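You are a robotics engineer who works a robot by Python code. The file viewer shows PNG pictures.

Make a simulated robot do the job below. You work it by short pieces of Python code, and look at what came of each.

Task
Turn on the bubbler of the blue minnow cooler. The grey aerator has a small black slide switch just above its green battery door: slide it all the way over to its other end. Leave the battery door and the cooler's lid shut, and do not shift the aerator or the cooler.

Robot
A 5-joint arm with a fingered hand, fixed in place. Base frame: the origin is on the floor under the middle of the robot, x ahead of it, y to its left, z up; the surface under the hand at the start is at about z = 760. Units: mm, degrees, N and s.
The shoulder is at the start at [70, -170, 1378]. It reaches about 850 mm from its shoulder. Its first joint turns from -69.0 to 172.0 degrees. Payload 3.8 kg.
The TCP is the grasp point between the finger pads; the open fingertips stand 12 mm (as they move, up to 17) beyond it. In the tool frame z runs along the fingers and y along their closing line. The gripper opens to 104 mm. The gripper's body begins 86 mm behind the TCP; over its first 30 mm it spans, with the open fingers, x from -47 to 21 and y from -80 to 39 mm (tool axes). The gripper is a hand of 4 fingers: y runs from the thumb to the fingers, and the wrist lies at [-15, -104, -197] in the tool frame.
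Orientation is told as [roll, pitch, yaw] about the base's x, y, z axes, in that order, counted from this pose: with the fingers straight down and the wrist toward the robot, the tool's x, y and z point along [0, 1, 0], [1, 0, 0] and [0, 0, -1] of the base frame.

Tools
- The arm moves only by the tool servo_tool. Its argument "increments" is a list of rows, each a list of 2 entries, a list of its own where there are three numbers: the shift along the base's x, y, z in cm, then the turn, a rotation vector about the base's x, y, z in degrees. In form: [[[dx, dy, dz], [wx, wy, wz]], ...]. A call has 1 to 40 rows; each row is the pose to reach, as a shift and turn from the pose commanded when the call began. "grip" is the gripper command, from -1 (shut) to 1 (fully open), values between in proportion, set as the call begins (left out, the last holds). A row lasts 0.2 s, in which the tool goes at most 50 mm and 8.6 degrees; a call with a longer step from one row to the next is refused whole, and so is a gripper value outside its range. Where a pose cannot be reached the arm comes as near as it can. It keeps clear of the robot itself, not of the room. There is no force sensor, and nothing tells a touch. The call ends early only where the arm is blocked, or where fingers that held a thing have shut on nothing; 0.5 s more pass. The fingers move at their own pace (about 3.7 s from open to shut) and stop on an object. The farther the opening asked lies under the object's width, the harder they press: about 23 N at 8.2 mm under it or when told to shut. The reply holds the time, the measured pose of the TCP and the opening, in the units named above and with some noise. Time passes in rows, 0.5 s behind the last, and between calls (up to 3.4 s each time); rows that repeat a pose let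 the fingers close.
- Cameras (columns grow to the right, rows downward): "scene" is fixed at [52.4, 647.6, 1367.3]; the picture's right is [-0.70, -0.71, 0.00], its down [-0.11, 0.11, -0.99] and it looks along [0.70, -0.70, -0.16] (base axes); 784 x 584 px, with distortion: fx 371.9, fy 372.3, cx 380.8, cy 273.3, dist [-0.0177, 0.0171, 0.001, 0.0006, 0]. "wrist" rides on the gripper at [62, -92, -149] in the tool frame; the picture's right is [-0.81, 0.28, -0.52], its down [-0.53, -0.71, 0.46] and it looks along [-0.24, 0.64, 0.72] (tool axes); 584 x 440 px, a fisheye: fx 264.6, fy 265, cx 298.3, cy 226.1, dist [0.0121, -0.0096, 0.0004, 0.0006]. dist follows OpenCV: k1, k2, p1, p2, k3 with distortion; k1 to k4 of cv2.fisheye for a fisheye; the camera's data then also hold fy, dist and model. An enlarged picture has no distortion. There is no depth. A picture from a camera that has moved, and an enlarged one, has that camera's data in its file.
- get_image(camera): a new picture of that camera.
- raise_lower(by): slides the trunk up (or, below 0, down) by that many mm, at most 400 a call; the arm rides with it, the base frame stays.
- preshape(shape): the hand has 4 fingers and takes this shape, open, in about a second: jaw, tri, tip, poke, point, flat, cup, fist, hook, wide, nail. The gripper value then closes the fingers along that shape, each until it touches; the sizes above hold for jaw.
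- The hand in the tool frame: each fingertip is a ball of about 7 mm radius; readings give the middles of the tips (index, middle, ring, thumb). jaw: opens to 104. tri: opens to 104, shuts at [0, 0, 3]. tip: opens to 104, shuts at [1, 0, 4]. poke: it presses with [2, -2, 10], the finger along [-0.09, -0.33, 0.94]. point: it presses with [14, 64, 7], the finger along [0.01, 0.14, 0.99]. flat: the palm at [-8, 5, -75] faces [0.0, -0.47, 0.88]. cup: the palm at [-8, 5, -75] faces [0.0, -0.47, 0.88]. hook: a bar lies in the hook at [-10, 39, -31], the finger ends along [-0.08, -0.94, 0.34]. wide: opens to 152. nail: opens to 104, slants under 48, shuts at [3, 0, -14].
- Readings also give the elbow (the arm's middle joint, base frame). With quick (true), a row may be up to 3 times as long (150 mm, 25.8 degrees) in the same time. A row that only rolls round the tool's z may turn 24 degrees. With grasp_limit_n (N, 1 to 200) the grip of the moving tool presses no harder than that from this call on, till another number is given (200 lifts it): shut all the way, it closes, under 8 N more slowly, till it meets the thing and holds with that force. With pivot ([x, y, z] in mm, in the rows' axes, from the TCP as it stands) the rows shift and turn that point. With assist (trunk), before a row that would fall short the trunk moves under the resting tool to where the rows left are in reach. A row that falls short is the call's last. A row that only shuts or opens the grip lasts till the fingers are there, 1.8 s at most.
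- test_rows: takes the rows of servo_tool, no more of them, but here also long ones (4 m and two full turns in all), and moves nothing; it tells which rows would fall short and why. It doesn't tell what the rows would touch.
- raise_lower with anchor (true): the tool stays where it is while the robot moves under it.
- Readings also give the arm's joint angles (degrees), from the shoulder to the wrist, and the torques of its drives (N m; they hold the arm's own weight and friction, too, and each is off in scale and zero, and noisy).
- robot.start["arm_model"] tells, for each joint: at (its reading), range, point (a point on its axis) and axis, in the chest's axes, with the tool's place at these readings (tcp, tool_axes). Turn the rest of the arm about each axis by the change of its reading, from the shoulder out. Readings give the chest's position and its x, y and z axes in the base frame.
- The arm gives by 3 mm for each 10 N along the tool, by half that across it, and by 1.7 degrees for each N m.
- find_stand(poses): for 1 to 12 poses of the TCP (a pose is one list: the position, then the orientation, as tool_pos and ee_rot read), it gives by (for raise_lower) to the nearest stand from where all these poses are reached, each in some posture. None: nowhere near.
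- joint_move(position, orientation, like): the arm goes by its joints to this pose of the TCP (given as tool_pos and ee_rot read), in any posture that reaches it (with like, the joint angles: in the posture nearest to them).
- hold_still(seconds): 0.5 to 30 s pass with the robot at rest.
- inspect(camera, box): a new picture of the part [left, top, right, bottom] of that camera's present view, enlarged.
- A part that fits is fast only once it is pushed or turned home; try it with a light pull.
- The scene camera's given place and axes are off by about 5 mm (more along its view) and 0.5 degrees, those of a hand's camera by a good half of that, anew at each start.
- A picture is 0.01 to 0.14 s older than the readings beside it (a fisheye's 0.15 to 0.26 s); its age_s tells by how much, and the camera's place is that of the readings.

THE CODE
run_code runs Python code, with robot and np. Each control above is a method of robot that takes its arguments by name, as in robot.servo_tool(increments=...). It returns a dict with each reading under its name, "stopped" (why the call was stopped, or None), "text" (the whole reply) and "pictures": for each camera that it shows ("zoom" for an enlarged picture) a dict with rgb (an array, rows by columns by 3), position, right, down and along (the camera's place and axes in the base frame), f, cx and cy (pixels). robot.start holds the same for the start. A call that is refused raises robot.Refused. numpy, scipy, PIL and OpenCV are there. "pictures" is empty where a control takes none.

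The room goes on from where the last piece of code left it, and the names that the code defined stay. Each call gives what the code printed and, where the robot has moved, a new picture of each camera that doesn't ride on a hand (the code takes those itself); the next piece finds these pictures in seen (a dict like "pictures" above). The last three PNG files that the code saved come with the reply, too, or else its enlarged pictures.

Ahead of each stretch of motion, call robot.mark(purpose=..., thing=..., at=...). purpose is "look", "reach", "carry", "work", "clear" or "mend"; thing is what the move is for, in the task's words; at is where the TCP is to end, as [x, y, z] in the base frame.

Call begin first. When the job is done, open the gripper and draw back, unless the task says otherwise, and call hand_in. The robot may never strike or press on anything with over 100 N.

Request:
begin()

```text
The code runs in /workdir/runs/start0.
time_s: 0.0
tool_pos: [522.4, -292.6, 1065.9]
ee_rot: [0.0, 0.0, -0.1]
finger_gap: 103.8
shape: jaw
fingertips: [[5.6, 57.3, 3.2], [-11.2, 58.5, 3.9], [-27.7, 58.5, -0.4], [-0.2, -59.0, 2.3]]
joint angles: [-53.0, 146.5, 0.0, 114.3, 0.0, -24.3, 146.5]
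joint torques: [14.55, 2.81, -0.67, -2.78, -0.15, -0.74, -0.28]
elbow: [314.0, -355.6, 1525.4]
trunk travel left (down, up): [-831.0, 109.0]
chest position: [-0.1, -0.4, 1378.4]
chest axes: [[1.0, 0.0, -0.0001], [0.0, 1.0, 0.0002], [0.0001, -0.0002, 1.0]]
at 0 s; pictures: scene
```

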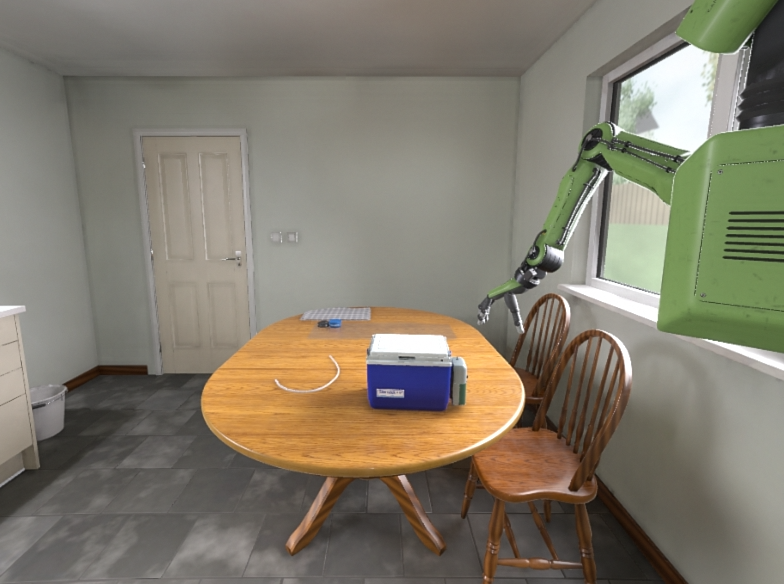

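```python
from PIL import Image
print(robot.start.keys())
print(robot.start['arm_model'])
r=robot.inspect(camera='scene',box=[355,315,485,425])
Image.fromarray(r['pictures']['zoom']['rgb']).save('z1.png')
print({k:v for k,v in r['pictures']['zoom'].items() if k!='rgb'})
z1=r['pictures']['zoom']
r=robot.get_image(camera='wrist')
w0=r['pictures']['wrist']
Image.fromarray(w0['rgb']).save('w0.png')
print({k:v for k,v in w0.items() if k!='rgb'})
print({k:v for k,v in robot.start['pictures']['scene'].items() if k!='rgb'})
```

```text
dict_keys(['stopped', 'text', 'time_s', 'tool_pos', 'ee_rot', 'finger_gap', 'shape', 'fingertips', 'joint angles', 'joint torques', 'elbow', 'trunk travel left (down, up)', 'chest position', 'chest axes', 'pictures', 'arm_model'])
{'at': [-53.0, 146.49, 0.0, 114.28, 0.0, -24.27, 146.48], 'range': [[-66.0, 170.0], [-23.0, 147.0], [0.0, 0.0], [2.0, 144.0], [0.0, 0.0], [-115.0, 115.0], [-172.0, 172.0]], 'point': [[69.9, -100.1, 0.1], [69.9, -169.3, 0.1], [137.7, -225.5, 51.2], [313.8, -356.7, 146.9], [364.1, -351.0, 65.9], [417.1, -307.3, -114.2], [450.2, -307.3, -158.1]], 'axis': [[0.0, -1.0, 0.0002], [-0.6019, 0.0002, 0.7986], [0.0, 0.0, 0.0], [0.4409, 0.8339, 0.3321], [0.0, 0.0, 0.0], [0.4409, 0.8339, 0.3321], [0.6018, -0.0001, -0.7987]], 'slides': [False, False, False, False, False, False, False], 'tcp': [521.5, -292.4, -311.4], 'tool_axes': [[-0.0002, 1.0, -0.0003], [1.0, 0.0002, -0.0001], [-0.0001, -0.0003, -1.0]]}
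{'position': array([  52.4,  647.6, 1367.3]), 'right': array([-0.7037, -0.7105,  0.    ]), 'down': array([-0.1105,  0.1095, -0.9878]), 'along': array([ 0.7019, -0.6951, -0.1556]), 'f': 1974.9, 'cx': 183.5, 'cy': -221.3, 'age_s': 0.109}
{'position': array([ 429.6, -229.7, 1214.5]), 'right': array([ 0.2764, -0.8103,  0.5167]), 'down': array([-0.7138, -0.5332, -0.4542]), 'along': array([ 0.6436, -0.2432, -0.7258]), 'f': 264.6, 'cx': 298.3, 'cy': 226.1, 'fy': 265.0, 'dist': array([ 0.0121, -0.0096,  0.0004,  0.0006]), 'model': 'fisheye', 'age_s': 0.241}
{'position': array([  52.4,  647.6, 1367.3]), 'right': array([-0.7037, -0.7105,  0.    ]), 'down': array([-0.1105,  0.1095, -0.9878]), 'along': array([ 0.7019, -0.6951, -0.1556]), 'f': 371.9, 'cx': 380.8, 'cy': 273.3, 'fy': 372.3, 'dist': array([-0.0177,  0.0171,  0.001 ,  0.0006,  0.    ]), 'model': 'radial', 'age_s': 0.109}
at 0 s; pictures: z1.png, w0.png
```

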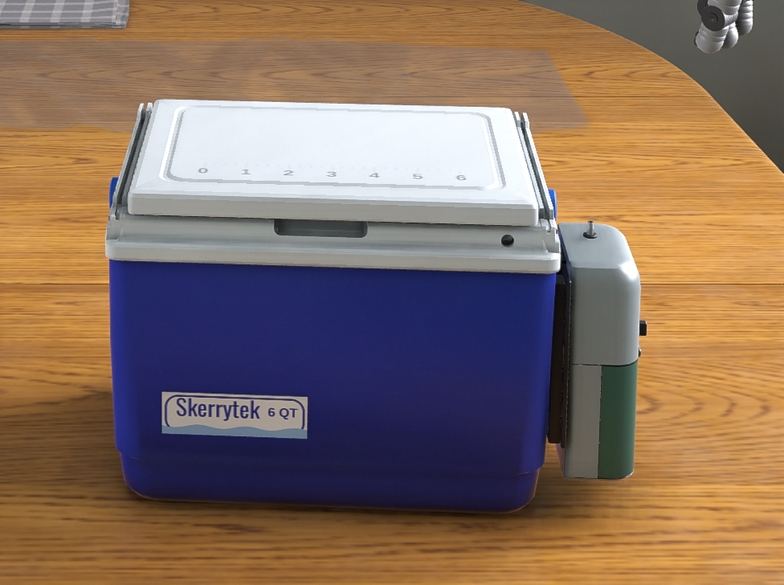

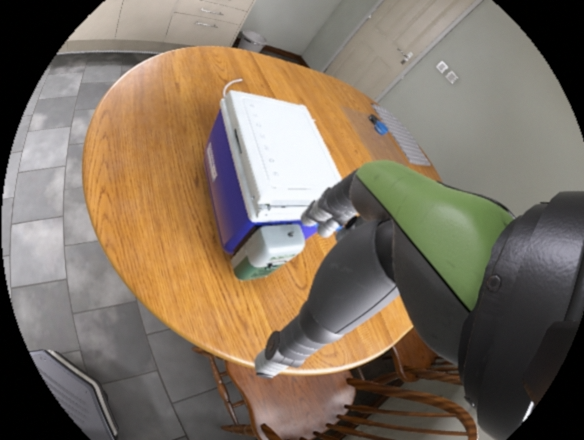

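```python
r=robot.inspect(camera='scene',box=[435,350,495,410])
z2=r['pictures']['zoom'];Image.fromarray(z2['rgb']).save('z2.png')
print({k:v for k,v in z2.items() if k!='rgb'},z2['rgb'].shape)
r=robot.inspect(camera='wrist',box=[220,205,320,295])
z3=r['pictures']['zoom'];Image.fromarray(z3['rgb']).save('z3.png')
print({k:v for k,v in z3.items() if k!='rgb'},z3['rgb'].shape)
r=robot.inspect(camera='wrist',box=[160,70,390,300])
z4=r['pictures']['zoom'];Image.fromarray(z4['rgb']).save('z4.png')
print({k:v for k,v in z4.items() if k!='rgb'},z4['rgb'].shape)
```

```text
{'position': array([  52.4,  647.6, 1367.3]), 'right': array([-0.7037, -0.7105,  0.    ]), 'down': array([-0.1105,  0.1095, -0.9878]), 'along': array([ 0.7019, -0.6951, -0.1556]), 'f': 3613.0, 'cx': -427.0, 'cy': -744.1, 'age_s': 0.109} (585, 784, 3)
{'position': array([ 429.6, -229.7, 1214.5]), 'right': array([ 0.2764, -0.8103,  0.5167]), 'down': array([-0.7138, -0.5332, -0.4542]), 'along': array([ 0.6436, -0.2432, -0.7258]), 'f': 1474.9, 'cx': 459.8, 'cy': 150.4, 'age_s': 0.241} (584, 584, 3)
{'position': array([ 429.6, -229.7, 1214.5]), 'right': array([ 0.2764, -0.8103,  0.5167]), 'down': array([-0.7138, -0.5332, -0.4542]), 'along': array([ 0.6436, -0.2432, -0.7258]), 'f': 544.2, 'cx': 360.3, 'cy': 409.0, 'age_s': 0.241} (584, 584, 3)
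at 0 s; pictures: z2.png, z3.png, z4.png
```

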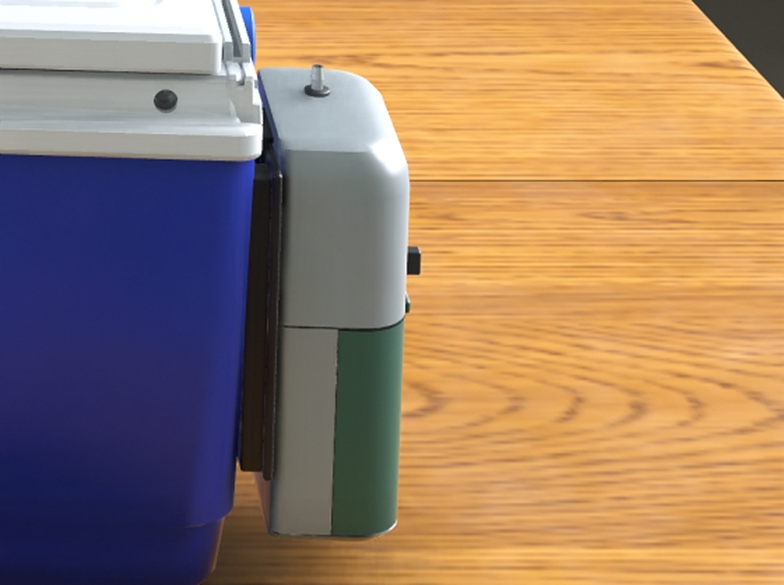

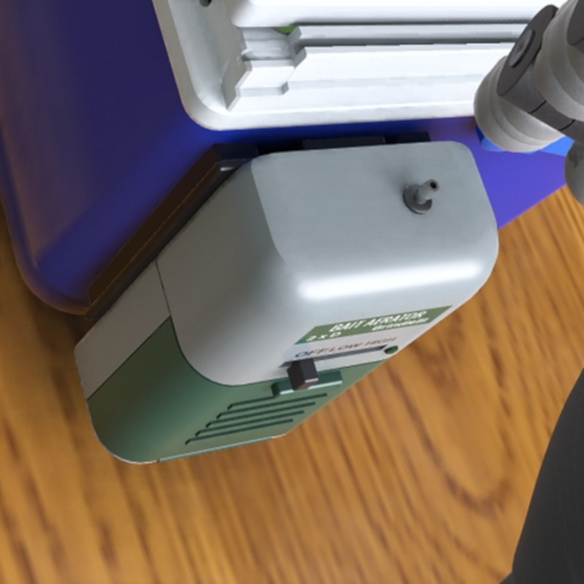

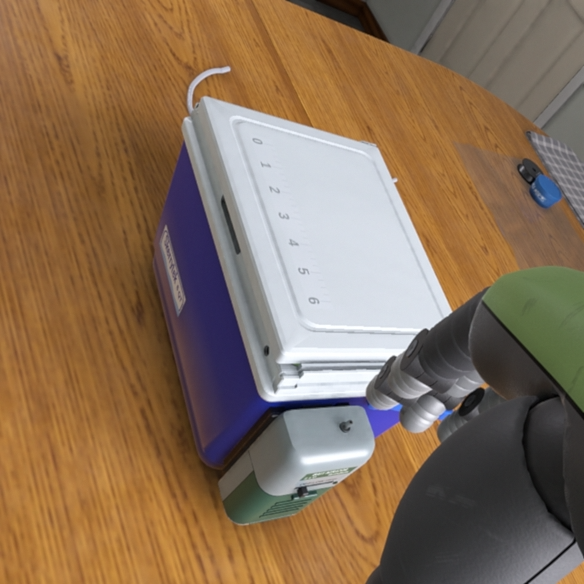

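```python
r=robot.inspect(camera='wrist',box=[255,243,303,285])
z5=r['pictures']['zoom'];Image.fromarray(z5['rgb']).resize((1168,int(z5['rgb'].shape[0]*2)),Image.LANCZOS).save('z5.png')
print({k:v for k,v in z5.items() if k!='rgb'},z5['rgb'].shape)
def ray(c,u,v):
    d=np.array(c['along'])+np.array(c['right'])*(u-c['cx'])/c['f']+np.array(c['down'])*(v-c['cy'])/c.get('fy',c['f'])
    return np.array(c['position'],float),d/np.linalg.norm(d)
def tri(*rs):
    A=np.zeros((3,3));b=np.zeros(3)
    for p,d in rs:
        M=np.eye(3)-np.outer(d,d);A+=M;b+=M@p
    x=np.linalg.solve(A,b)
    return x,[round(float(np.linalg.norm(np.cross(x-p,d))),1) for p,d in rs]
def proj(c,P):
    q=np.array(P)-c['position']
    z=q@c['along']
    return np.array([c['cx']+c['f']*(q@c['right'])/z,c['cy']+c.get('fy',c['f'])*(q@c['down'])/z])
def onz(r,z):
    p,d=r;return p+d*(z-p[2])/d[2]
np.set_printoptions(precision=2,suppress=True)
print('nozzle tip',tri(ray(z2,318,66),ray(z3,433,186)))
print('nozzle base',tri(ray(z2,318,91),ray(z3,418,199)))
print('knob',tri(ray(z2,419,260),ray(z3,305,381)))
print('hole',tri(ray(z2,165,100),ray(z4,266,350)))
print('lid corner near-right',tri(ray(z1,537,209),ray(z4,281,349)))
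print('lid corner near-left',tri(ray(z1,128,196),ray(z4,203,98)))
print('lid corner far-left',tri(ray(z1,158,100),ray(z4,376,146)))
print('0',tri(ray(z1,203,171),ray(z4,257,141)))
print('6',tri(ray(z1,461,178),ray(z4,314,300)))
```

```text
{'position': array([ 429.6, -229.7, 1214.5]), 'right': array([ 0.2764, -0.8103,  0.5167]), 'down': array([-0.7138, -0.5332, -0.4542]), 'along': array([ 0.6436, -0.2432, -0.7258]), 'f': 2178.6, 'cx': 454.7, 'cy': -25.9, 'age_s': 0.241} (584, 584, 3)
nozzle tip (array([ 682.74, -325.94,  916.25]), [3.8, 3.8])
nozzle base (array([ 682.61, -325.98,  907.82]), [3.6, 3.6])
knob (array([ 643.4 , -329.37,  860.55]), [4.2, 4.2])
hole (array([ 687.12, -246.05,  926.23]), [3.3, 3.3])
lid corner near-right (array([ 673.53, -252.99,  948.16]), [1.6, 1.6])
lid corner near-left (array([ 853.2 , -100.89,  947.86]), [1.5, 1.5])
lid corner far-left (array([ 967.29, -234.49,  949.55]), [0.2, 0.2])
0 (array([ 844.14, -153.56,  952.02]), [1.2, 1.2])
6 (array([ 729.49, -255.74,  950.56]), [2.1, 2.1])
at 0 s; pictures: z5.png
```

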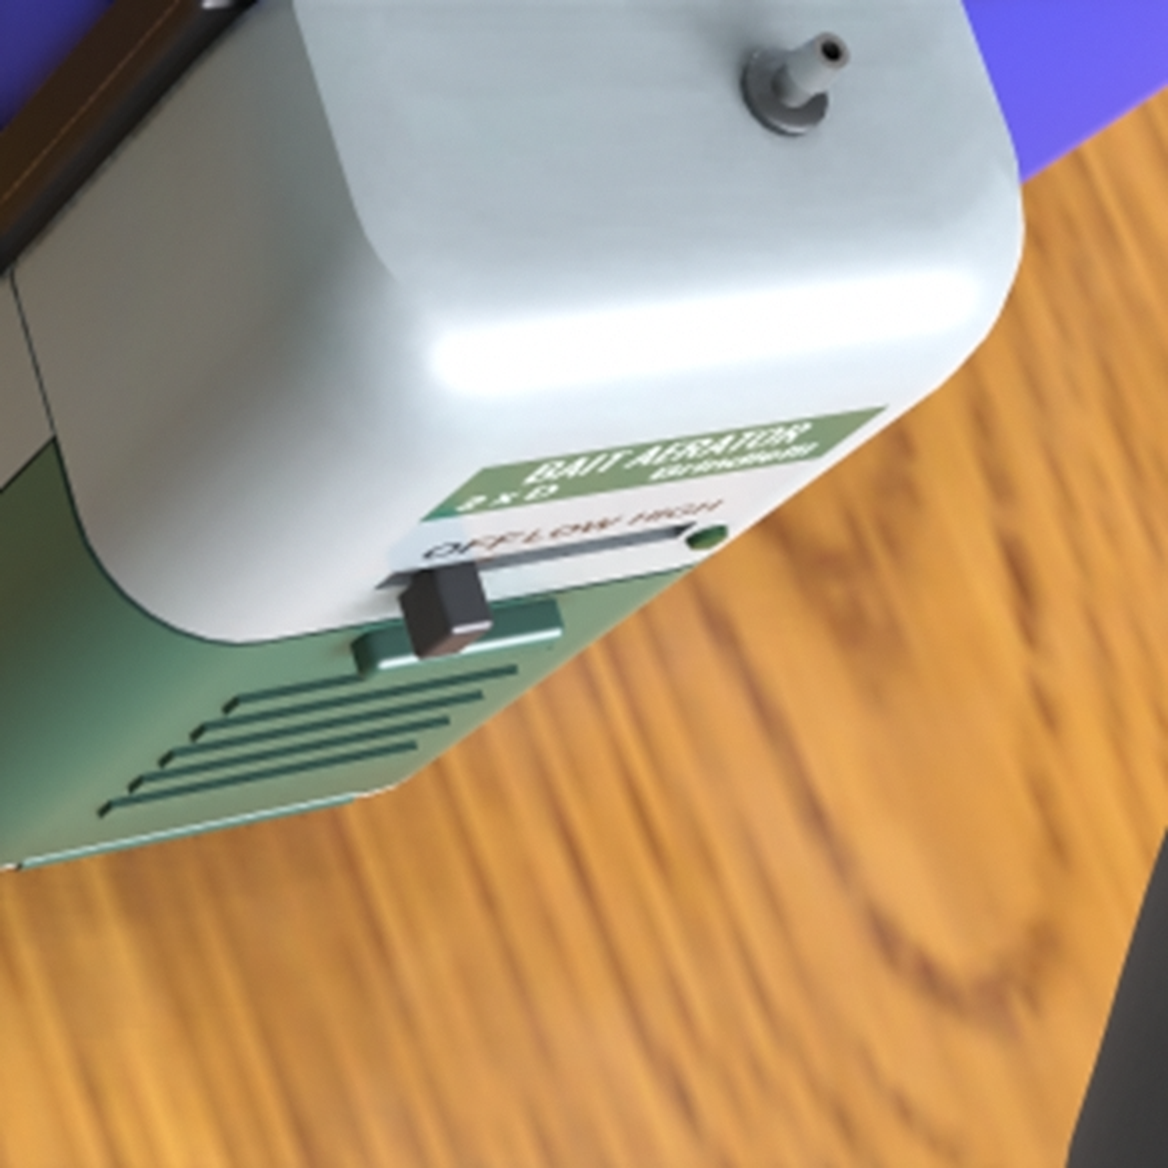

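```python
from scipy.spatial.transform import Rotation as Rot
from scipy.optimize import least_squares
am=robot.start['arm_model']
q0=np.array(am['at']);PT=np.array(am['point']);AX=np.array(am['axis']);RG=np.array(am['range'])
act=[0,1,3,5,6]
R0=np.array([[0,1,0],[1,0,0],[0,0,-1]],float).T
def fk(q,chest=np.array([-0.1,-0.4,1378.4])):
    R=np.eye(3);t=np.zeros(3);pts=[]
    for i in range(7):
        pts.append(R@PT[i]+t+chest)
        if i in act:
            a=AX[i]/np.linalg.norm(AX[i])
            Ri=Rot.from_rotvec(a*np.radians(q[i]-q0[i])).as_matrix()
            t=t+R@(PT[i]-Ri@PT[i]);R=R@Ri
    return R@np.array(am['tcp'])+t+chest,R@np.array(am['tool_axes']).T,np.array(pts)
def rpy(R): return Rot.from_matrix(R@R0.T).as_euler('xyz',degrees=True)
def Rof(e): return Rot.from_euler('xyz',e,degrees=True).as_matrix()@R0
ang=np.radians(40.5)
inn=np.array([np.cos(ang),np.sin(ang),0]);s=np.array([np.sin(ang),-np.cos(ang),0]);up=np.array([0,0,1.])
F=np.array([inn,s,up])
K=np.array([645,-328,860.])
def full(x):
    q=np.zeros(7);q[act]=x;return q
tipP=np.array([14,63,0.]);dirP=np.array([0.01,0.14,0.99])
tipK=np.array([2.6,0.3,3.4]);dirK=np.array([-0.09,-0.33,0.94])
camT=np.array([62,-92,-149.])
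def ik(tip,dirt,P,d,dz,x0):
    ch=np.array([-0.1,-0.4,1378.4+dz])
    def res(x):
        p,R,_=fk(full(x),ch)
        return np.r_[p+R@tip-P,100*(R@dirt/np.linalg.norm(dirt)-d)]
    o=least_squares(res,x0,bounds=(RG[act,0],RG[act,1]))
    p,R,pts=fk(full(o.x),ch)
    return o.x,o.cost,p,R,pts
for name,tip,dt in (('point',tipP,dirP),('poke',tipK,dirK)):
  for dz in (0,-150,-300):
    for down in (45,60):
        for head in (-10,15,40):
            d=np.array([np.cos(np.radians(down))*np.cos(np.radians(head)),np.cos(np.radians(down))*np.sin(np.radians(head)),-np.sin(np.radians(down))])
            x,c,p,R,pts=ik(tip,dt,K,d,dz,q0[act])
            print(name,dz,down,head,'q',x.round(0),'c %.1f'%c,'rpy',rpy(R).round(0),'cam',(F@(p+R@camT-K)).round(0),'wr',pts[5].round(0))
```

```text
point 0 45 -10 q [-66. 147.  95. -13.  66.] c 10960.8 rpy [-37.  30.  59.] cam [-199. -118.  269.] wr [ 461. -357. 1208.]
point 0 45 15 q [-66. 147.  99. -13. 172.] c 11935.4 rpy [ 10.  11. -21.] cam [ -86. -147.  306.] wr [ 448. -348. 1203.]
point 0 45 40 q [-66. 147.  97.  -9. 172.] c 11427.3 rpy [ 10.  13. -21.] cam [ -85. -143.  309.] wr [ 454. -351. 1205.]
point 0 60 -10 q [-66. 147.  96. -13. 105.] c 10249.9 rpy [-23.  15.  31.] cam [-157. -153.  271.] wr [ 458. -355. 1207.]
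point 0 60 15 q [-66. 147.  98. -11. 172.] c 10494.7 rpy [ 10.  12. -21.] cam [ -85. -145.  308.] wr [ 451. -350. 1204.]
point 0 60 40 q [-66. 147.  97.  -8. 172.] c 10109.5 rpy [ 10.  14. -21.] cam [ -85. -142.  309.] wr [ 455. -352. 1205.]
point -150 45 -10 q [-63. 147. 104. -34. 141.] c 2174.0 rpy [-13.  -6.  -1.] cam [-107. -168.  140.] wr [ 435. -333. 1063.]
point -150 45 15 q [-63. 147. 104. -29. 172.] c 2175.8 rpy [  9.  -3. -24.] cam [ -81. -154.  170.] wr [ 436. -334. 1065.]
point -150 45 40 q [-62. 147. 100. -19. 172.] c 2167.1 rpy [ 10.   3. -22.] cam [ -75. -141.  183.] wr [ 454. -344. 1077.]
point -150 60 -10 q [-63. 147. 102. -27. 148.] c 1143.7 rpy [-6. -4. -5.] cam [ -98. -160.  152.] wr [ 445. -339. 1068.]
point -150 60 15 q [-63. 147. 102. -24. 172.] c 1119.8 rpy [ 10.   0. -23.] cam [ -78. -147.  174.] wr [ 445. -339. 1069.]
point -150 60 40 q [-62. 147.  99. -16. 172.] c 1035.3 rpy [ 11.   4. -22.] cam [ -75. -136.  184.] wr [ 459. -348. 1079.]
point -300 45 -10 q [-52. 147. 118. -55. 162.] c 247.6 rpy [  4. -26. -20.] cam [ -78. -195.   76.] wr [ 404. -296.  969.]
point -300 45 15 q [-50. 147. 117. -47. 172.] c 362.8 rpy [ 15. -19. -27.] cam [ -71. -187.  100.] wr [ 412. -300.  981.]
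point -300 45 40 q [-41. 136. 110. -18. 172.] c 472.3 rpy [ 27.  -3. -27.] cam [ -96. -143.  154.] wr [ 427. -357. 1023.]
point -300 60 -10 q [-50. 147. 116. -48. 158.] c 0.0 rpy [  2. -22. -16.] cam [ -76. -190.   82.] wr [ 415. -302.  980.]
point -300 60 15 q [-47. 145. 115. -37. 172.] c 5.6 rpy [ 17. -14. -27.] cam [ -73. -174.  115.] wr [ 422. -314.  995.]
point -300 60 40 q [-43. 140. 109. -17. 172.] c 25.0 rpy [ 23.  -3. -25.] cam [ -84. -143.  148.] wr [ 439. -350. 1022.]
poke 0 45 -10 q [-66. 147.  99. -28. 172.] c 19758.4 rpy [  8.  -4. -25.] cam [ -82. -137.  305.] wr [ 446. -346. 1202.]
poke 0 45 15 q [-66. 147.  99. -26. 172.] c 19265.5 rpy [  8.  -2. -25.] cam [ -82. -135.  306.] wr [ 448. -348. 1203.]
poke 0 45 40 q [-66. 147.  98. -23. 172.] c 18451.7 rpy [  8.  -0. -24.] cam [ -81. -132.  307.] wr [ 452. -350. 1204.]
poke 0 60 -10 q [-66. 147.  99. -26. 172.] c 17693.3 rpy [  8.  -2. -25.] cam [ -82. -135.  306.] wr [ 448. -348. 1203.]
poke 0 60 15 q [-66. 147.  98. -25. 172.] c 17326.2 rpy [  8.  -2. -24.] cam [ -81. -134.  307.] wr [ 450. -349. 1203.]
poke 0 60 40 q [-66. 147.  97. -23. 172.] c 16735.1 rpy [  8.  -0. -24.] cam [ -81. -132.  308.] wr [ 452. -351. 1205.]
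poke -150 45 -10 q [-65. 147. 102. -46. 172.] c 6031.4 rpy [  7. -19. -28.] cam [ -80. -136.  162.] wr [ 436. -337. 1054.]
poke -150 45 15 q [-64. 147. 101. -41. 172.] c 5890.7 rpy [  8. -16. -27.] cam [ -76. -132.  169.] wr [ 443. -340. 1062.]
poke -150 45 40 q [-63. 147.  99. -33. 172.] c 5552.5 rpy [  8. -11. -26.] cam [ -73. -125.  178.] wr [ 455. -347. 1071.]
poke -150 60 -10 q [-65. 147. 101. -41. 172.] c 4392.6 rpy [  7. -16. -27.] cam [ -77. -131.  166.] wr [ 443. -341. 1059.]
poke -150 60 15 q [-64. 147. 100. -37. 172.] c 4234.6 rpy [  8. -13. -27.] cam [ -75. -128.  171.] wr [ 449. -344. 1064.]
poke -150 60 40 q [-63. 147.  98. -32. 172.] c 3949.0 rpy [  8. -10. -26.] cam [ -73. -122.  177.] wr [ 457. -349. 1071.]
poke -300 45 -10 q [-51. 147. 114. -61. 172.] c 1936.5 rpy [ 15. -34. -33.] cam [ -65. -160.  100.] wr [ 424. -308.  975.]
poke -300 45 15 q [-50. 147. 112. -54. 172.] c 1911.2 rpy [ 15. -30. -31.] cam [ -61. -156.  110.] wr [ 432. -311.  987.]
poke -300 45 40 q [-48. 147. 109. -44. 172.] c 1986.4 rpy [ 16. -24. -28.] cam [ -57. -147.  123.] wr [ 445. -319. 1001.]
poke -300 60 -10 q [-50. 147. 112. -54. 172.] c 929.4 rpy [ 15. -30. -31.] cam [ -61. -154.  107.] wr [ 433. -312.  984.]
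poke -300 60 15 q [-49. 147. 110. -49. 172.] c 822.7 rpy [ 15. -27. -30.] cam [ -59. -151.  114.] wr [ 439. -316.  992.]
poke -300 60 40 q [-48. 147. 108. -40. 172.] c 790.2 rpy [ 15. -22. -28.] cam [ -56. -143.  125.] wr [ 450. -322. 1004.]
at 0 s; pictures: none, as the robot has not moved
```

```python
def ik2(tip,P,dz,q7,q6,x0):
    ch=np.array([-0.1,-0.4,1378.4+dz])
    def res(x):
        p,R,_=fk(full(np.r_[x,q6,q7]),ch)
        return p+R@tip-P
    o=least_squares(res,x0,bounds=(RG[[0,1,3],0],RG[[0,1,3],1]))
    x=np.r_[o.x,q6,q7]
    p,R,pts=fk(full(x),ch)
    return x,o.cost,p,R,pts
for name,tip,dt in (('point',tipP,dirP),('poke',tipK,dirK)):
  for dz in (-300,-400,-500):
    for q7 in (140,165):
      for q6 in (-15,-30,-45,-60):
        x,c,p,R,pts=ik2(tip,K-8*inn,dz,q7,q6,[-50,140,110])
        if c<1: print(name,dz,'q',x.round(0),'rpy',rpy(R).round(0),'fdir',(F@R@dt).round(2),'inn_tool',(R.T@inn).round(2),'cam',(F@(p+R@camT-K)).round(0),'wr',pts[5].round(0))
sc=robot.start['pictures']['scene']
for uv in [(525,395),(515,420),(480,448),(420,470),(500,352),(470,325)]:
    print(uv,onz(ray(sc,*uv),760))
```

```text
point -300 q [-42. 137. 106. -15. 140.] rpy [ 3. -9. -2.] fdir [ 0.26  0.16 -0.95] inn_tool [0.67 0.73 0.16] cam [-112. -150.  124.] wr [ 440. -366. 1025.]
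point -300 q [-44. 139. 112. -30. 140.] rpy [ -3. -15.  -3.] fdir [ 0.25  0.3  -0.92] inn_tool [0.7  0.7  0.15] cam [-104. -170.  101.] wr [ 425. -339. 1009.]
point -300 q [-48. 144. 116. -45. 140.] rpy [-11. -20.  -3.] fdir [ 0.22  0.45 -0.86] inn_tool [0.72 0.68 0.12] cam [ -97. -187.   75.] wr [ 413. -313.  989.]
point -300 q [-43. 137. 108. -15. 165.] rpy [ 21.  -4. -21.] fdir [ 0.41  0.01 -0.91] inn_tool [0.81 0.48 0.34] cam [ -95. -142.  145.] wr [ 437. -360. 1022.]
point -300 q [-45. 140. 113. -30. 165.] rpy [ 16. -11. -23.] fdir [ 0.4   0.16 -0.9 ] inn_tool [0.83 0.44 0.34] cam [ -87. -165.  123.] wr [ 423. -333. 1005.]
point -300 q [-49. 145. 117. -45. 165.] rpy [ 11. -19. -23.] fdir [ 0.37  0.31 -0.87] inn_tool [0.85 0.43 0.31] cam [ -79. -185.   96.] wr [ 411. -308.  984.]
point -400 q [-27. 126. 112. -15. 140.] rpy [ 16. -20.  -8.] fdir [ 0.51  0.16 -0.85] inn_tool [0.66 0.62 0.42] cam [-135. -153.   95.] wr [ 410. -382.  974.]
point -400 q [-30. 130. 117. -30. 140.] rpy [  9. -24. -10.] fdir [ 0.46  0.31 -0.83] inn_tool [0.72 0.58 0.38] cam [-119. -174.   76.] wr [ 401. -350.  964.]
point -400 q [-34. 136. 122. -45. 140.] rpy [ -1. -29.  -9.] fdir [ 0.39  0.47 -0.79] inn_tool [0.77 0.56 0.3 ] cam [-104. -191.   53.] wr [ 395. -319.  950.]
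point -400 q [-39. 143. 124. -60. 140.] rpy [-12. -35.  -6.] fdir [ 0.32  0.62 -0.72] inn_tool [0.79 0.57 0.23] cam [ -92. -202.   23.] wr [ 391. -294.  928.]
point -400 q [-28. 126. 113. -15. 165.] rpy [ 35. -10. -26.] fdir [ 0.64  0.02 -0.76] inn_tool [0.7  0.4  0.59] cam [-124. -144.  120.] wr [ 408. -376.  972.]
point -400 q [-30. 131. 118. -30. 165.] rpy [ 30. -17. -29.] fdir [ 0.6   0.18 -0.78] inn_tool [0.76 0.34 0.55] cam [-107. -168.  102.] wr [ 399. -343.  962.]
point -400 q [-35. 138. 122. -45. 165.] rpy [ 23. -25. -29.] fdir [ 0.54  0.34 -0.77] inn_tool [0.81 0.31 0.49] cam [ -91. -189.   78.] wr [ 394. -314.  946.]
point -400 q [-40. 144. 124. -60. 165.] rpy [ 15. -33. -28.] fdir [ 0.48  0.5  -0.72] inn_tool [0.85 0.31 0.43] cam [ -79. -203.   47.] wr [ 390. -290.  922.]
point -500 q [-15. 119. 114. -15. 140.] rpy [ 25. -30. -13.] fdir [ 0.68  0.2  -0.7 ] inn_tool [0.6  0.51 0.61] cam [-150. -158.   57.] wr [ 392. -390.  920.]
point -500 q [-17. 124. 120. -30. 140.] rpy [ 18. -34. -15.] fdir [ 0.62  0.35 -0.7 ] inn_tool [0.69 0.47 0.55] cam [-130. -179.   43.] wr [ 385. -355.  914.]
point -500 q [-21. 132. 124. -45. 140.] rpy [  7. -39. -14.] fdir [ 0.52  0.52 -0.68] inn_tool [0.77 0.45 0.46] cam [-109. -194.   22.] wr [ 383. -323.  904.]
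point -500 q [-27. 140. 126. -60. 140.] rpy [ -6. -44. -10.] fdir [ 0.43  0.67 -0.61] inn_tool [0.82 0.46 0.36] cam [ -93. -203.   -6.] wr [ 383. -295.  885.]
point -500 q [-15. 120. 115. -15. 165.] rpy [ 47. -17. -29.] fdir [ 0.8   0.06 -0.6 ] inn_tool [0.56 0.33 0.76] cam [-145. -150.   85.] wr [ 390. -383.  919.]
point -500 q [-18. 126. 121. -30. 165.] rpy [ 41. -23. -33.] fdir [ 0.75  0.22 -0.63] inn_tool [0.65 0.26 0.71] cam [-124. -174.   70.] wr [ 384. -348.  913.]
point -500 q [-23. 134. 125. -45. 165.] rpy [ 33. -31. -34.] fdir [ 0.67  0.39 -0.63] inn_tool [0.74 0.22 0.64] cam [-102. -193.   49.] wr [ 382. -316.  901.]
point -500 q [-29. 141. 127. -60. 165.] rpy [ 25. -40. -34.] fdir [ 0.59  0.55 -0.6 ] inn_tool [0.81 0.2  0.56] cam [ -84. -206.   19.] wr [ 383. -290.  880.]
poke -400 q [-34. 146. 103. -15. 140.] rpy [ -6. -20.   4.] fdir [-0.1   0.16 -0.98] inn_tool [0.62 0.75 0.22] cam [ -74. -142.  104.] wr [ 471. -342. 1012.]
poke -400 q [-35. 147. 109. -30. 140.] rpy [-10. -27.   2.] fdir [-0.07  0.27 -0.96] inn_tool [0.67 0.7  0.24] cam [ -69. -157.   83.] wr [ 454. -322.  991.]
poke -400 q [-34. 142. 103. -15. 165.] rpy [ 19. -18. -20.] fdir [ 0.18 -0.14 -0.97] inn_tool [0.77 0.47 0.43] cam [ -71. -122.  128.] wr [ 464. -358. 1003.]
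poke -400 q [-35. 143. 109. -30. 165.] rpy [ 18. -25. -24.] fdir [ 0.23 -0.01 -0.97] inn_tool [0.8  0.4  0.46] cam [ -67. -141.  109.] wr [ 449. -337.  983.]
poke -400 q [-37. 146. 113. -45. 165.] rpy [ 15. -33. -25.] fdir [ 0.24  0.14 -0.96] inn_tool [0.82 0.34 0.45] cam [ -59. -159.   87.] wr [ 437. -314.  962.]
poke -500 q [-22. 143. 105. -15. 140.] rpy [ -3. -31.   2.] fdir [ 0.07  0.23 -0.97] inn_tool [0.64 0.67 0.37] cam [ -89. -149.   81.] wr [ 446. -349.  979.]
poke -500 q [-23. 144. 111. -30. 140.] rpy [ -7. -37.  -0.] fdir [ 0.1   0.34 -0.94] inn_tool [0.7  0.6  0.38] cam [ -80. -163.   59.] wr [ 434. -327.  957.]
poke -500 q [-25. 146. 116. -45. 140.] rpy [-13. -43.  -0.] fdir [ 0.09  0.47 -0.88] inn_tool [0.75 0.55 0.36] cam [ -69. -174.   35.] wr [ 426. -304.  934.]
poke -500 q [-22. 139. 105. -15. 165.] rpy [ 27. -26. -23.] fdir [ 0.35 -0.08 -0.93] inn_tool [0.71 0.4  0.58] cam [ -91. -131.  106.] wr [ 441. -365.  967.]
poke -500 q [-23. 140. 111. -30. 165.] rpy [ 27. -33. -28.] fdir [ 0.39  0.06 -0.92] inn_tool [0.74 0.31 0.6 ] cam [ -83. -149.   87.] wr [ 429. -342.  947.]
poke -500 q [-25. 143. 116. -45. 165.] rpy [ 24. -40. -31.] fdir [ 0.39  0.21 -0.89] inn_tool [0.78 0.24 0.58] cam [ -71. -164.   65.] wr [ 422. -317.  926.]
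poke -500 q [-30. 147. 119. -60. 165.] rpy [ 20. -49. -33.] fdir [ 0.37  0.38 -0.85] inn_tool [0.82 0.19 0.54] cam [ -59. -177.   39.] wr [ 419. -295.  902.]
(525, 395) [ 551.09 -538.82  760.  ]
(515, 420) [ 503.2  -364.89  760.  ]
(480, 448) [ 505.92 -169.73  760.  ]
(420, 470) [562.76   9.24 760.  ]
(500, 352) [ 807.33 -851.74  760.  ]
(470, 325) [ 1126.42 -1116.2    760.  ]
at 0 s; pictures: none, as the robot has not moved
```

```python
def ikpose(P,Rt,ch,x0,w=3.0):
    def res(x):
        p,R,_=fk(full(x),ch)
        return np.r_[p-P,w*np.degrees(Rot.from_matrix(R@Rt.T).as_rotvec())*0.1]
    o=least_squares(res,x0,bounds=(RG[act,0],RG[act,1]))
    p,R,pts=fk(full(o.x),ch)
    return o.x,p,R,np.degrees(np.linalg.norm(Rot.from_matrix(R@Rt.T).as_rotvec()))
x=q0[act].copy();P0,Rs,_=fk(q0)
for dz in range(0,-451,-50):
    x,p,R,e=ikpose(P0,Rs,np.array([-0.1,-0.4,1378.4+dz]),x)
    print(dz,x.round(1),(p-P0).round(1),round(e,1),rpy(R).round(1))
# face plane points from z5 (coordinates halved)
def onplane(r,P,n):
    p,d=r;return p+d*((P-p)@n)/(d@n)
Pf=np.array([643.4,-329.4,860.5])+7*inn
for n,uv in dict(slotL=(385,580),slotR=(690,528),led=(705,533),kbL=(412,573),kbR=(475,561),labTL=(483,467),labTR=(888,406),labBL=(420,522),labBR=(822,457),seamL=(280,638),seamR=(690,566),tabL=(365,633),tabR=(555,600)).items():
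    X=onplane(ray(z5,uv[0]/2,uv[1]/2),Pf,inn);print(n,X,F@(X-Pf))
x,c,p,R,pts=ik2(tipP,K-8*inn,-400,160,-32,[-50,140,110])
print(x,p,rpy(R),F@R@dirP,R.T@s)
print(robot.find_stand(poses=[list(p)+list(rpy(R))])['text'])
```

```text
0 [-53.  146.5 114.3 -24.3 146.5] [0. 0. 0.] 0.0 [-0.  0.  0.]
-50 [-43.2 138.1 118.1 -21.3 138.2] [ 0.1  0.  -0.1] 6.5 [ 3.3 -4.8  2.7]
-100 [-33.4 127.9 124.7 -27.2 127.8] [ 0.3  0.2 -0.3] 16.1 [  3.4 -15.2   3.9]
-150 [-26.4 123.9 133.1 -42.4 122.3] [ 0.4  0.3 -0.4] 26.2 [ -1.4 -26.1   1.9]
-200 [-20.1 122.5 138.  -51.2 119.5] [ 0.4  0.4 -0.5] 34.7 [ -4.6 -34.5   1. ]
-250 [-13.9 122.  140.8 -56.2 117.8] [ 0.5  0.4 -0.5] 42.3 [ -6.8 -41.8   0.9]
-300 [ -7.6 122.1 142.  -58.2 117. ] [ 0.6  0.5 -0.6] 49.0 [ -8.5 -48.4   1.5]
-350 [ -1.5 122.7 141.6 -57.6 116.9] [ 0.7  0.5 -0.6] 55.1 [ -9.9 -54.4   2.8]
-400 [  4.5 123.6 139.6 -54.2 117.7] [ 0.9  0.6 -0.5] 60.2 [-10.9 -59.6   4.9]
-450 [ 10.2 124.5 135.6 -46.9 119.2] [ 1.2  0.7 -0.4] 64.1 [-11.3 -63.5   8.1]
slotL [ 650.44 -326.86  842.46] [  0.     2.64 -18.04]
slotR [ 674.29 -354.79  842.79] [  0.    39.37 -17.71]
led [ 676.63 -357.53  839.92] [ -0.    42.97 -20.58]
kbL [ 652.18 -328.9   843.35] [ -0.     5.32 -17.15]
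kbR [ 656.79 -334.3   843.89] [ -0.    12.42 -16.61]
labTL [ 646.81 -322.62  875.15] [ 0.   -2.94 14.65]
labTR [ 677.78 -358.87  874.96] [ 0.   44.74 14.46]
labBL [ 647.14 -323.    860.58] [ 0.   -2.44  0.08]
labBR [ 678.12 -359.27  860.92] [-0.   45.26  0.42]
seamL [ 647.21 -323.09  827.62] [  0.    -2.33 -32.88]
seamR [ 679.92 -361.38  827.89] [  0.    48.03 -32.61]
tabL [ 654.87 -332.05  823.81] [ -0.     9.47 -36.69]
tabR [ 670.12 -349.91  823.67] [  0.    32.95 -36.83]
[-30.68 131.6  118.82 -32.   160.  ] [ 581.71 -320.07  833.16] [ 25.1  -19.71 -25.4 ] [ 0.57  0.22 -0.79] [-0.5   0.86  0.11]
by: -400.0
at 0 s; pictures: scene
```

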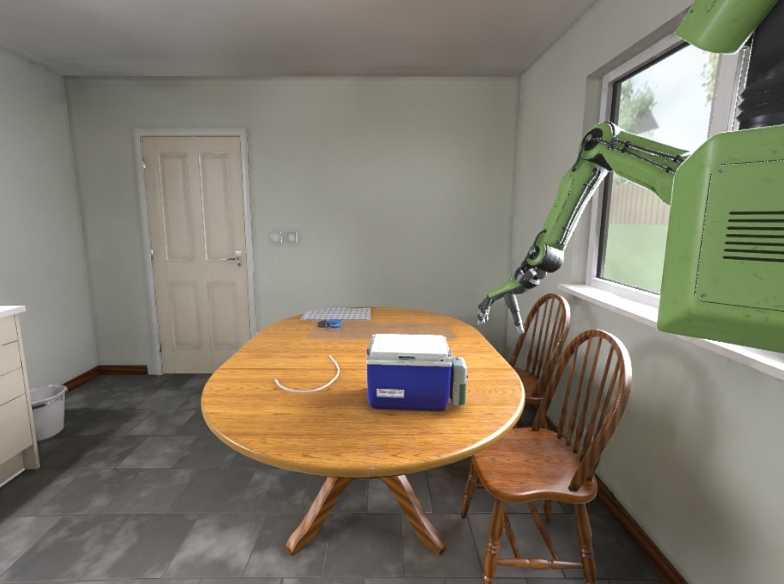

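```python
for dz in (-230,-260,-290,-320):
    for q7 in (165,):
      for q6 in (10,0,-10,-20,-30):
        x,c,p,R,pts=ik2(tipP,K-8*inn,dz,q7,q6,[-50,140,110])
        if c<1: print(dz,'q',x.round(0),'tcp',p.round(0),'rpy',rpy(R).round(0),'fdir',(F@R@dirP).round(2),'inn_tool',(R.T@inn).round(2),'cam',(F@(p+R@camT-K)).round(0))
def rows_to(Pa,Ra,Pb,Rb,n):
    w=Rot.from_matrix(Rb@Ra.T).as_rotvec(degrees=True)
    return [[list((Pb-Pa)/10*t),list(w*t)] for t in np.arange(1,n+1)/n]
Pa=np.array(robot.start['tool_pos']);Ra=Rof(robot.start['ee_rot'])
for dz in (-230,-260,-290):
    x,c,p,R,pts=ik2(tipP,K-8*inn,dz,165,-15,[-50,140,110])
    r=robot.test_rows(increments=rows_to(Pa,Ra,p+[0,0,230],R,6))
    print(dz,r['text'])
```

```text
-230 q [-54. 145.  90.  10. 165.] tcp [ 575. -333.  869.] rpy [ 14.  12. -12.] fdir [ 0.17 -0.2  -0.97] inn_tool [0.8  0.59 0.08] cam [ -73. -102.  184.]
-230 q [-53. 144.  95.   0. 165.] tcp [ 575. -331.  864.] rpy [ 14.   7. -14.] fdir [ 0.21 -0.12 -0.97] inn_tool [0.81 0.57 0.12] cam [ -76. -117.  173.]
-230 q [-53. 144. 100. -10. 165.] tcp [ 575. -329.  859.] rpy [ 12.   2. -16.] fdir [ 0.24 -0.03 -0.97] inn_tool [0.82 0.55 0.16] cam [ -77. -133.  161.]
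-230 q [-54. 145. 104. -20. 165.] tcp [ 575. -327.  854.] rpy [ 10.  -3. -18.] fdir [ 0.26  0.06 -0.96] inn_tool [0.83 0.53 0.18] cam [ -76. -149.  148.]
-230 q [-56. 147. 107. -30. 165.] tcp [ 576. -327.  850.] rpy [  8.  -8. -18.] fdir [ 0.26  0.16 -0.95] inn_tool [0.84 0.51 0.18] cam [ -75. -164.  132.]
-260 q [-49. 142.  93.  10. 165.] tcp [ 575. -332.  866.] rpy [ 18.  10. -13.] fdir [ 0.24 -0.2  -0.95] inn_tool [0.79 0.59 0.15] cam [ -83. -102.  180.]
-260 q [-48. 141.  98.   0. 165.] tcp [ 575. -329.  861.] rpy [ 17.   5. -15.] fdir [ 0.28 -0.12 -0.95] inn_tool [0.81 0.56 0.2 ] cam [ -85. -117.  170.]
-260 q [-48. 141. 103. -10. 165.] tcp [ 575. -327.  857.] rpy [ 16.   0. -18.] fdir [ 0.31 -0.04 -0.95] inn_tool [0.82 0.53 0.23] cam [ -85. -133.  158.]
-260 q [-49. 142. 107. -20. 165.] tcp [ 575. -325.  852.] rpy [ 14.  -4. -19.] fdir [ 0.32  0.06 -0.95] inn_tool [0.83 0.5  0.25] cam [ -83. -149.  144.]
-260 q [-51. 144. 110. -30. 165.] tcp [ 576. -325.  847.] rpy [ 11.  -9. -20.] fdir [ 0.32  0.16 -0.93] inn_tool [0.84 0.48 0.25] cam [ -79. -164.  129.]
-290 q [-45. 139.  95.  10. 165.] tcp [ 574. -331.  863.] rpy [ 22.   8. -14.] fdir [ 0.31 -0.2  -0.93] inn_tool [0.78 0.58 0.23] cam [ -94. -102.  175.]
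-290 q [-44. 138. 100.   0. 165.] tcp [ 575. -328.  858.] rpy [ 21.   3. -17.] fdir [ 0.36 -0.13 -0.92] inn_tool [0.79 0.54 0.28] cam [ -96. -117.  165.]
-290 q [-44. 138. 105. -10. 165.] tcp [ 575. -325.  854.] rpy [ 20.  -1. -19.] fdir [ 0.38 -0.04 -0.92] inn_tool [0.81 0.51 0.31] cam [ -94. -133.  153.]
-290 q [-45. 139. 109. -20. 165.] tcp [ 576. -323.  849.] rpy [ 18.  -6. -21.] fdir [ 0.39  0.06 -0.92] inn_tool [0.82 0.48 0.32] cam [ -90. -149.  140.]
-290 q [-46. 141. 112. -30. 165.] tcp [ 577. -323.  845.] rpy [ 15. -11. -22.] fdir [ 0.38  0.16 -0.91] inn_tool [0.83 0.45 0.31] cam [ -85. -165.  125.]
-320 q [-40. 136.  97.  10. 165.] tcp [ 574. -330.  860.] rpy [ 26.   5. -14.] fdir [ 0.39 -0.21 -0.9 ] inn_tool [0.76 0.57 0.3 ] cam [-106. -102.  169.]
-320 q [-39. 134. 102.   0. 165.] tcp [ 575. -326.  855.] rpy [ 26.   1. -18.] fdir [ 0.44 -0.13 -0.89] inn_tool [0.77 0.53 0.36] cam [-106. -118.  158.]
-320 q [-39. 135. 107. -10. 165.] tcp [ 576. -323.  851.] rpy [ 24.  -3. -20.] fdir [ 0.46 -0.04 -0.89] inn_tool [0.78 0.49 0.39] cam [-103. -134.  147.]
-320 q [-40. 136. 111. -20. 165.] tcp [ 577. -321.  846.] rpy [ 22.  -8. -23.] fdir [ 0.46  0.06 -0.89] inn_tool [0.8  0.45 0.39] cam [ -97. -150.  134.]
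-320 q [-42. 138. 114. -30. 165.] tcp [ 578. -321.  842.] rpy [ 19. -12. -24.] fdir [ 0.44  0.16 -0.88] inn_tool [0.82 0.42 0.38] cam [ -91. -165.  120.]
-230 every row is in reach
fingertips at the last pose, as now bent (base frame): [[631.0, -339.0, 1086.0], [627.0, -355.0, 1082.0], [622.0, -371.0, 1083.0], [518.0, -310.0, 1085.0]]
-260 would fall short: row 3, 4, 5, 6 (row 3: joint 2 at its end (1 is at the shoulder); short by 11.0 mm and 4.0 degrees; no clear posture reaches the last pose from here; with assist the robot looks for a place from which the rows are in reach)
fingertips at the last pose, as now bent (base frame): [[631.0, -338.0, 1086.0], [627.0, -354.0, 1080.0], [622.0, -370.0, 1080.0], [518.0, -307.0, 1081.0]]
-290 would fall short: row 1, 2, 3, 4, 5, 6 (row 1: joint 2 at its end (1 is at the shoulder); short by 5.0 mm and 2.0 degrees; no clear posture reaches the last pose from here; it does with the tool turned by [-9.0, -27.0, -10.0] degrees about the base axes; with assist the robot looks for a place from which the rows are in reach)
fingertips at the last pose, as now bent (base frame): [[632.0, -338.0, 1085.0], [627.0, -353.0, 1079.0], [622.0, -369.0, 1077.0], [520.0, -303.0, 1077.0]]
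at 0 s; pictures: scene
```

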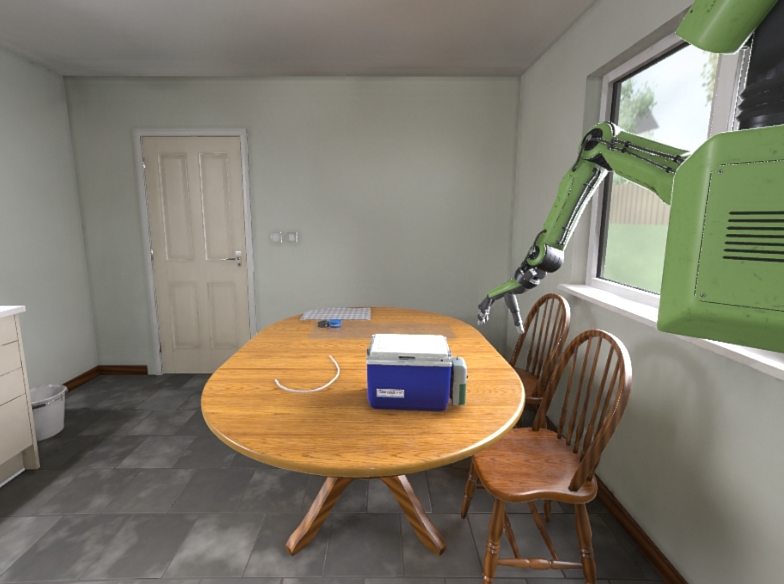

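```python
def rows_from(poses,Pa,Ra):
    return [[[float(v) for v in (p-Pa)/10],[float(v) for v in Rot.from_matrix(R@Ra.T).as_rotvec(degrees=True)]] for p,R in poses]
ch0=np.array([-0.1,-0.4,1378.4])
x1,c,p,R,pts=ik2(tipP,K-35*inn-15*s,-300,162,-22,[-50,140,110])
print(x1,p,rpy(R))
for sink in (0,10,20,40,70,150,300):
    n=10
    poses=[fk(full(q0[act]+(x1-q0[act])*t),ch0-[0,0,sink*t])[:2] for t in np.arange(1,n+1)/n]
    r=robot.test_rows(increments=rows_from(poses,P0,Rs))
    print(sink,r['text'])
```

```text
[-38.82 126.87 115.25 -22.   162.  ] [ 547.22 -323.6   847.97] [ 27.47  -5.1  -25.66]
0 every row is in reach
fingertips at the last pose, as now bent (base frame): [[602.0, -342.0, 1153.0], [598.0, -356.0, 1144.0], [591.0, -372.0, 1140.0], [495.0, -297.0, 1141.0]]
10 would fall short: row 6, 7, 8, 9, 10 (row 6: the arm can't take that pose from this posture; short by 7.0 mm and 4.0 degrees; no clear posture reaches the last pose from here; with assist the robot looks for a place from which the rows are in reach)
fingertips at the last pose, as now bent (base frame): [[602.0, -342.0, 1143.0], [598.0, -356.0, 1134.0], [591.0, -372.0, 1130.0], [495.0, -297.0, 1131.0]]
20 would fall short: row 4, 5, 6, 7, 8, 9, 10 (row 4: the arm can't take that pose from this posture; short by 6.0 mm and 4.0 degrees; no clear posture reaches the last pose from here; it does with the tool turned by [-13.0, -4.0, -6.0] degrees about the base axes; with assist the robot looks for a place from which the rows are in reach)
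fingertips at the last pose, as now bent (base frame): [[602.0, -342.0, 1133.0], [598.0, -356.0, 1124.0], [591.0, -372.0, 1120.0], [495.0, -297.0, 1121.0]]
40 would fall short: row 3, 4, 5, 6, 7, 8, 9, 10 (row 3: the arm can't take that pose from this posture; short by 6.0 mm and 4.0 degrees; no clear posture reaches the last pose from here; with assist the robot looks for a place from which the rows are in reach)
fingertips at the last pose, as now bent (base frame): [[602.0, -342.0, 1113.0], [598.0, -356.0, 1104.0], [591.0, -372.0, 1100.0], [495.0, -297.0, 1101.0]]
70 would fall short: row 2, 3, 4, 5, 6, 7, 8, 9, 10 (row 2: joint 2 at its end (1 is at the shoulder); short by 5.0 mm and 4.0 degrees; no clear posture reaches the last pose from here; it does with the tool turned by [-6.0, 13.0, 4.0] degrees about the base axes; with assist the robot looks for a place from which the rows are in reach)
fingertips at the last pose, as now bent (base frame): [[602.0, -342.0, 1083.0], [598.0, -356.0, 1074.0], [591.0, -372.0, 1070.0], [495.0, -297.0, 1071.0]]
150 would fall short: row 1, 2, 3, 4, 5, 6, 7, 8, 9, 10 (row 1: joint 2 at its end (1 is at the shoulder); short by 6.0 mm and 2.0 degrees; the last pose is in reach with the trunk moved by -150.0 mm; with assist the robot looks for a place from which the rows are in reach)
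fingertips at the last pose, as now bent (base frame): [[602.0, -342.0, 1003.0], [598.0, -356.0, 994.0], [591.0, -372.0, 990.0], [495.0, -297.0, 991.0]]
300 would fall short: row 1, 2, 3, 4, 5, 6, 7, 8, 9, 10 (row 1: joint 2 at its end (1 is at the shoulder); short by 19.0 mm and 3.0 degrees; the last pose is in reach with the trunk moved by -300.0 mm; with assist the robot looks for a place from which the rows are in reach)
fingertips at the last pose, as now bent (base frame): [[602.0, -342.0, 853.0], [598.0, -356.0, 844.0], [591.0, -372.0, 840.0], [495.0, -297.0, 841.0]]
at 0 s; pictures: scene
```

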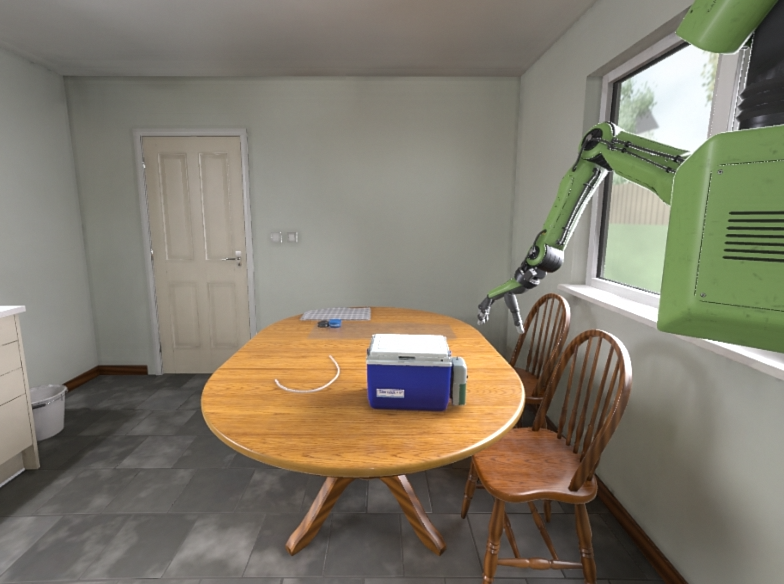

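```python
x1,c,p1,R1,pts=ik2(tipP,K-8*inn-14*s,-265,164,-22,[-50,140,110])
print(x1,p1,rpy(R1),F@R1@dirP)
robot.mark(purpose='reach',thing='black slide switch of the aerator',at=[float(v) for v in p1])
r=robot.preshape(shape='point');print(r['text'])
r=robot.raise_lower(by=-265);print(r['text'])
st1=r
r=robot.get_image(camera='wrist');w1=r['pictures']['wrist'];Image.fromarray(w1['rgb']).resize((1168,880),Image.LANCZOS).save('w1.png')
```

```text
[-47.78 141.6  109.95 -22.   164.  ] [ 566.26 -315.5   851.33] [ 14.45  -4.72 -18.57] [ 0.33  0.06 -0.94]
time_s: 1.6
tool_pos: [522.4, -292.7, 1065.9]
ee_rot: [0.0, 0.0, -0.1]
finger_gap: 0.1
shape: point
fingertips: [[13.5, 63.9, -1.0], [-9.7, -8.2, -52.0], [-24.9, -11.1, -56.9], [17.3, 41.7, -25.6]]
joint angles: [-53.0, 146.5, 0.0, 114.3, 0.0, -24.3, 146.5]
joint torques: [14.47, 2.4, -0.35, -2.37, -0.24, -0.72, -0.24]
elbow: [314.0, -355.6, 1525.4]
trunk travel left (down, up): [-831.0, 109.0]
chest position: [-0.2, -0.4, 1378.4]
chest axes: [[1.0, 0.0, 0.0], [0.0, 1.0, 0.0002], [0.0, -0.0002, 1.0]]
time_s: 5.0
tool_pos: [522.3, -292.8, 802.2]
ee_rot: [0.0, 0.0, -0.1]
finger_gap: 95.9
shape: point
fingertips: [[13.8, 61.7, 0.1], [-9.8, -6.6, -57.5], [-24.8, -10.1, -61.8], [16.5, 29.8, -27.7]]
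joint angles: [-53.0, 146.5, 0.0, 114.3, 0.0, -24.3, 146.5]
joint torques: [14.04, 2.42, -0.42, -2.92, -0.28, -0.62, -0.23]
elbow: [314.2, -356.7, 1261.9]
trunk travel left (down, up): [-566.0, 374.0]
chest position: [0.1, -0.9, 1114.0]
chest axes: [[1.0, 0.0, -0.0001], [0.0, 1.0, 0.0001], [0.0001, -0.0001, 1.0]]
at 5 s; pictures: scene, w1.png
```

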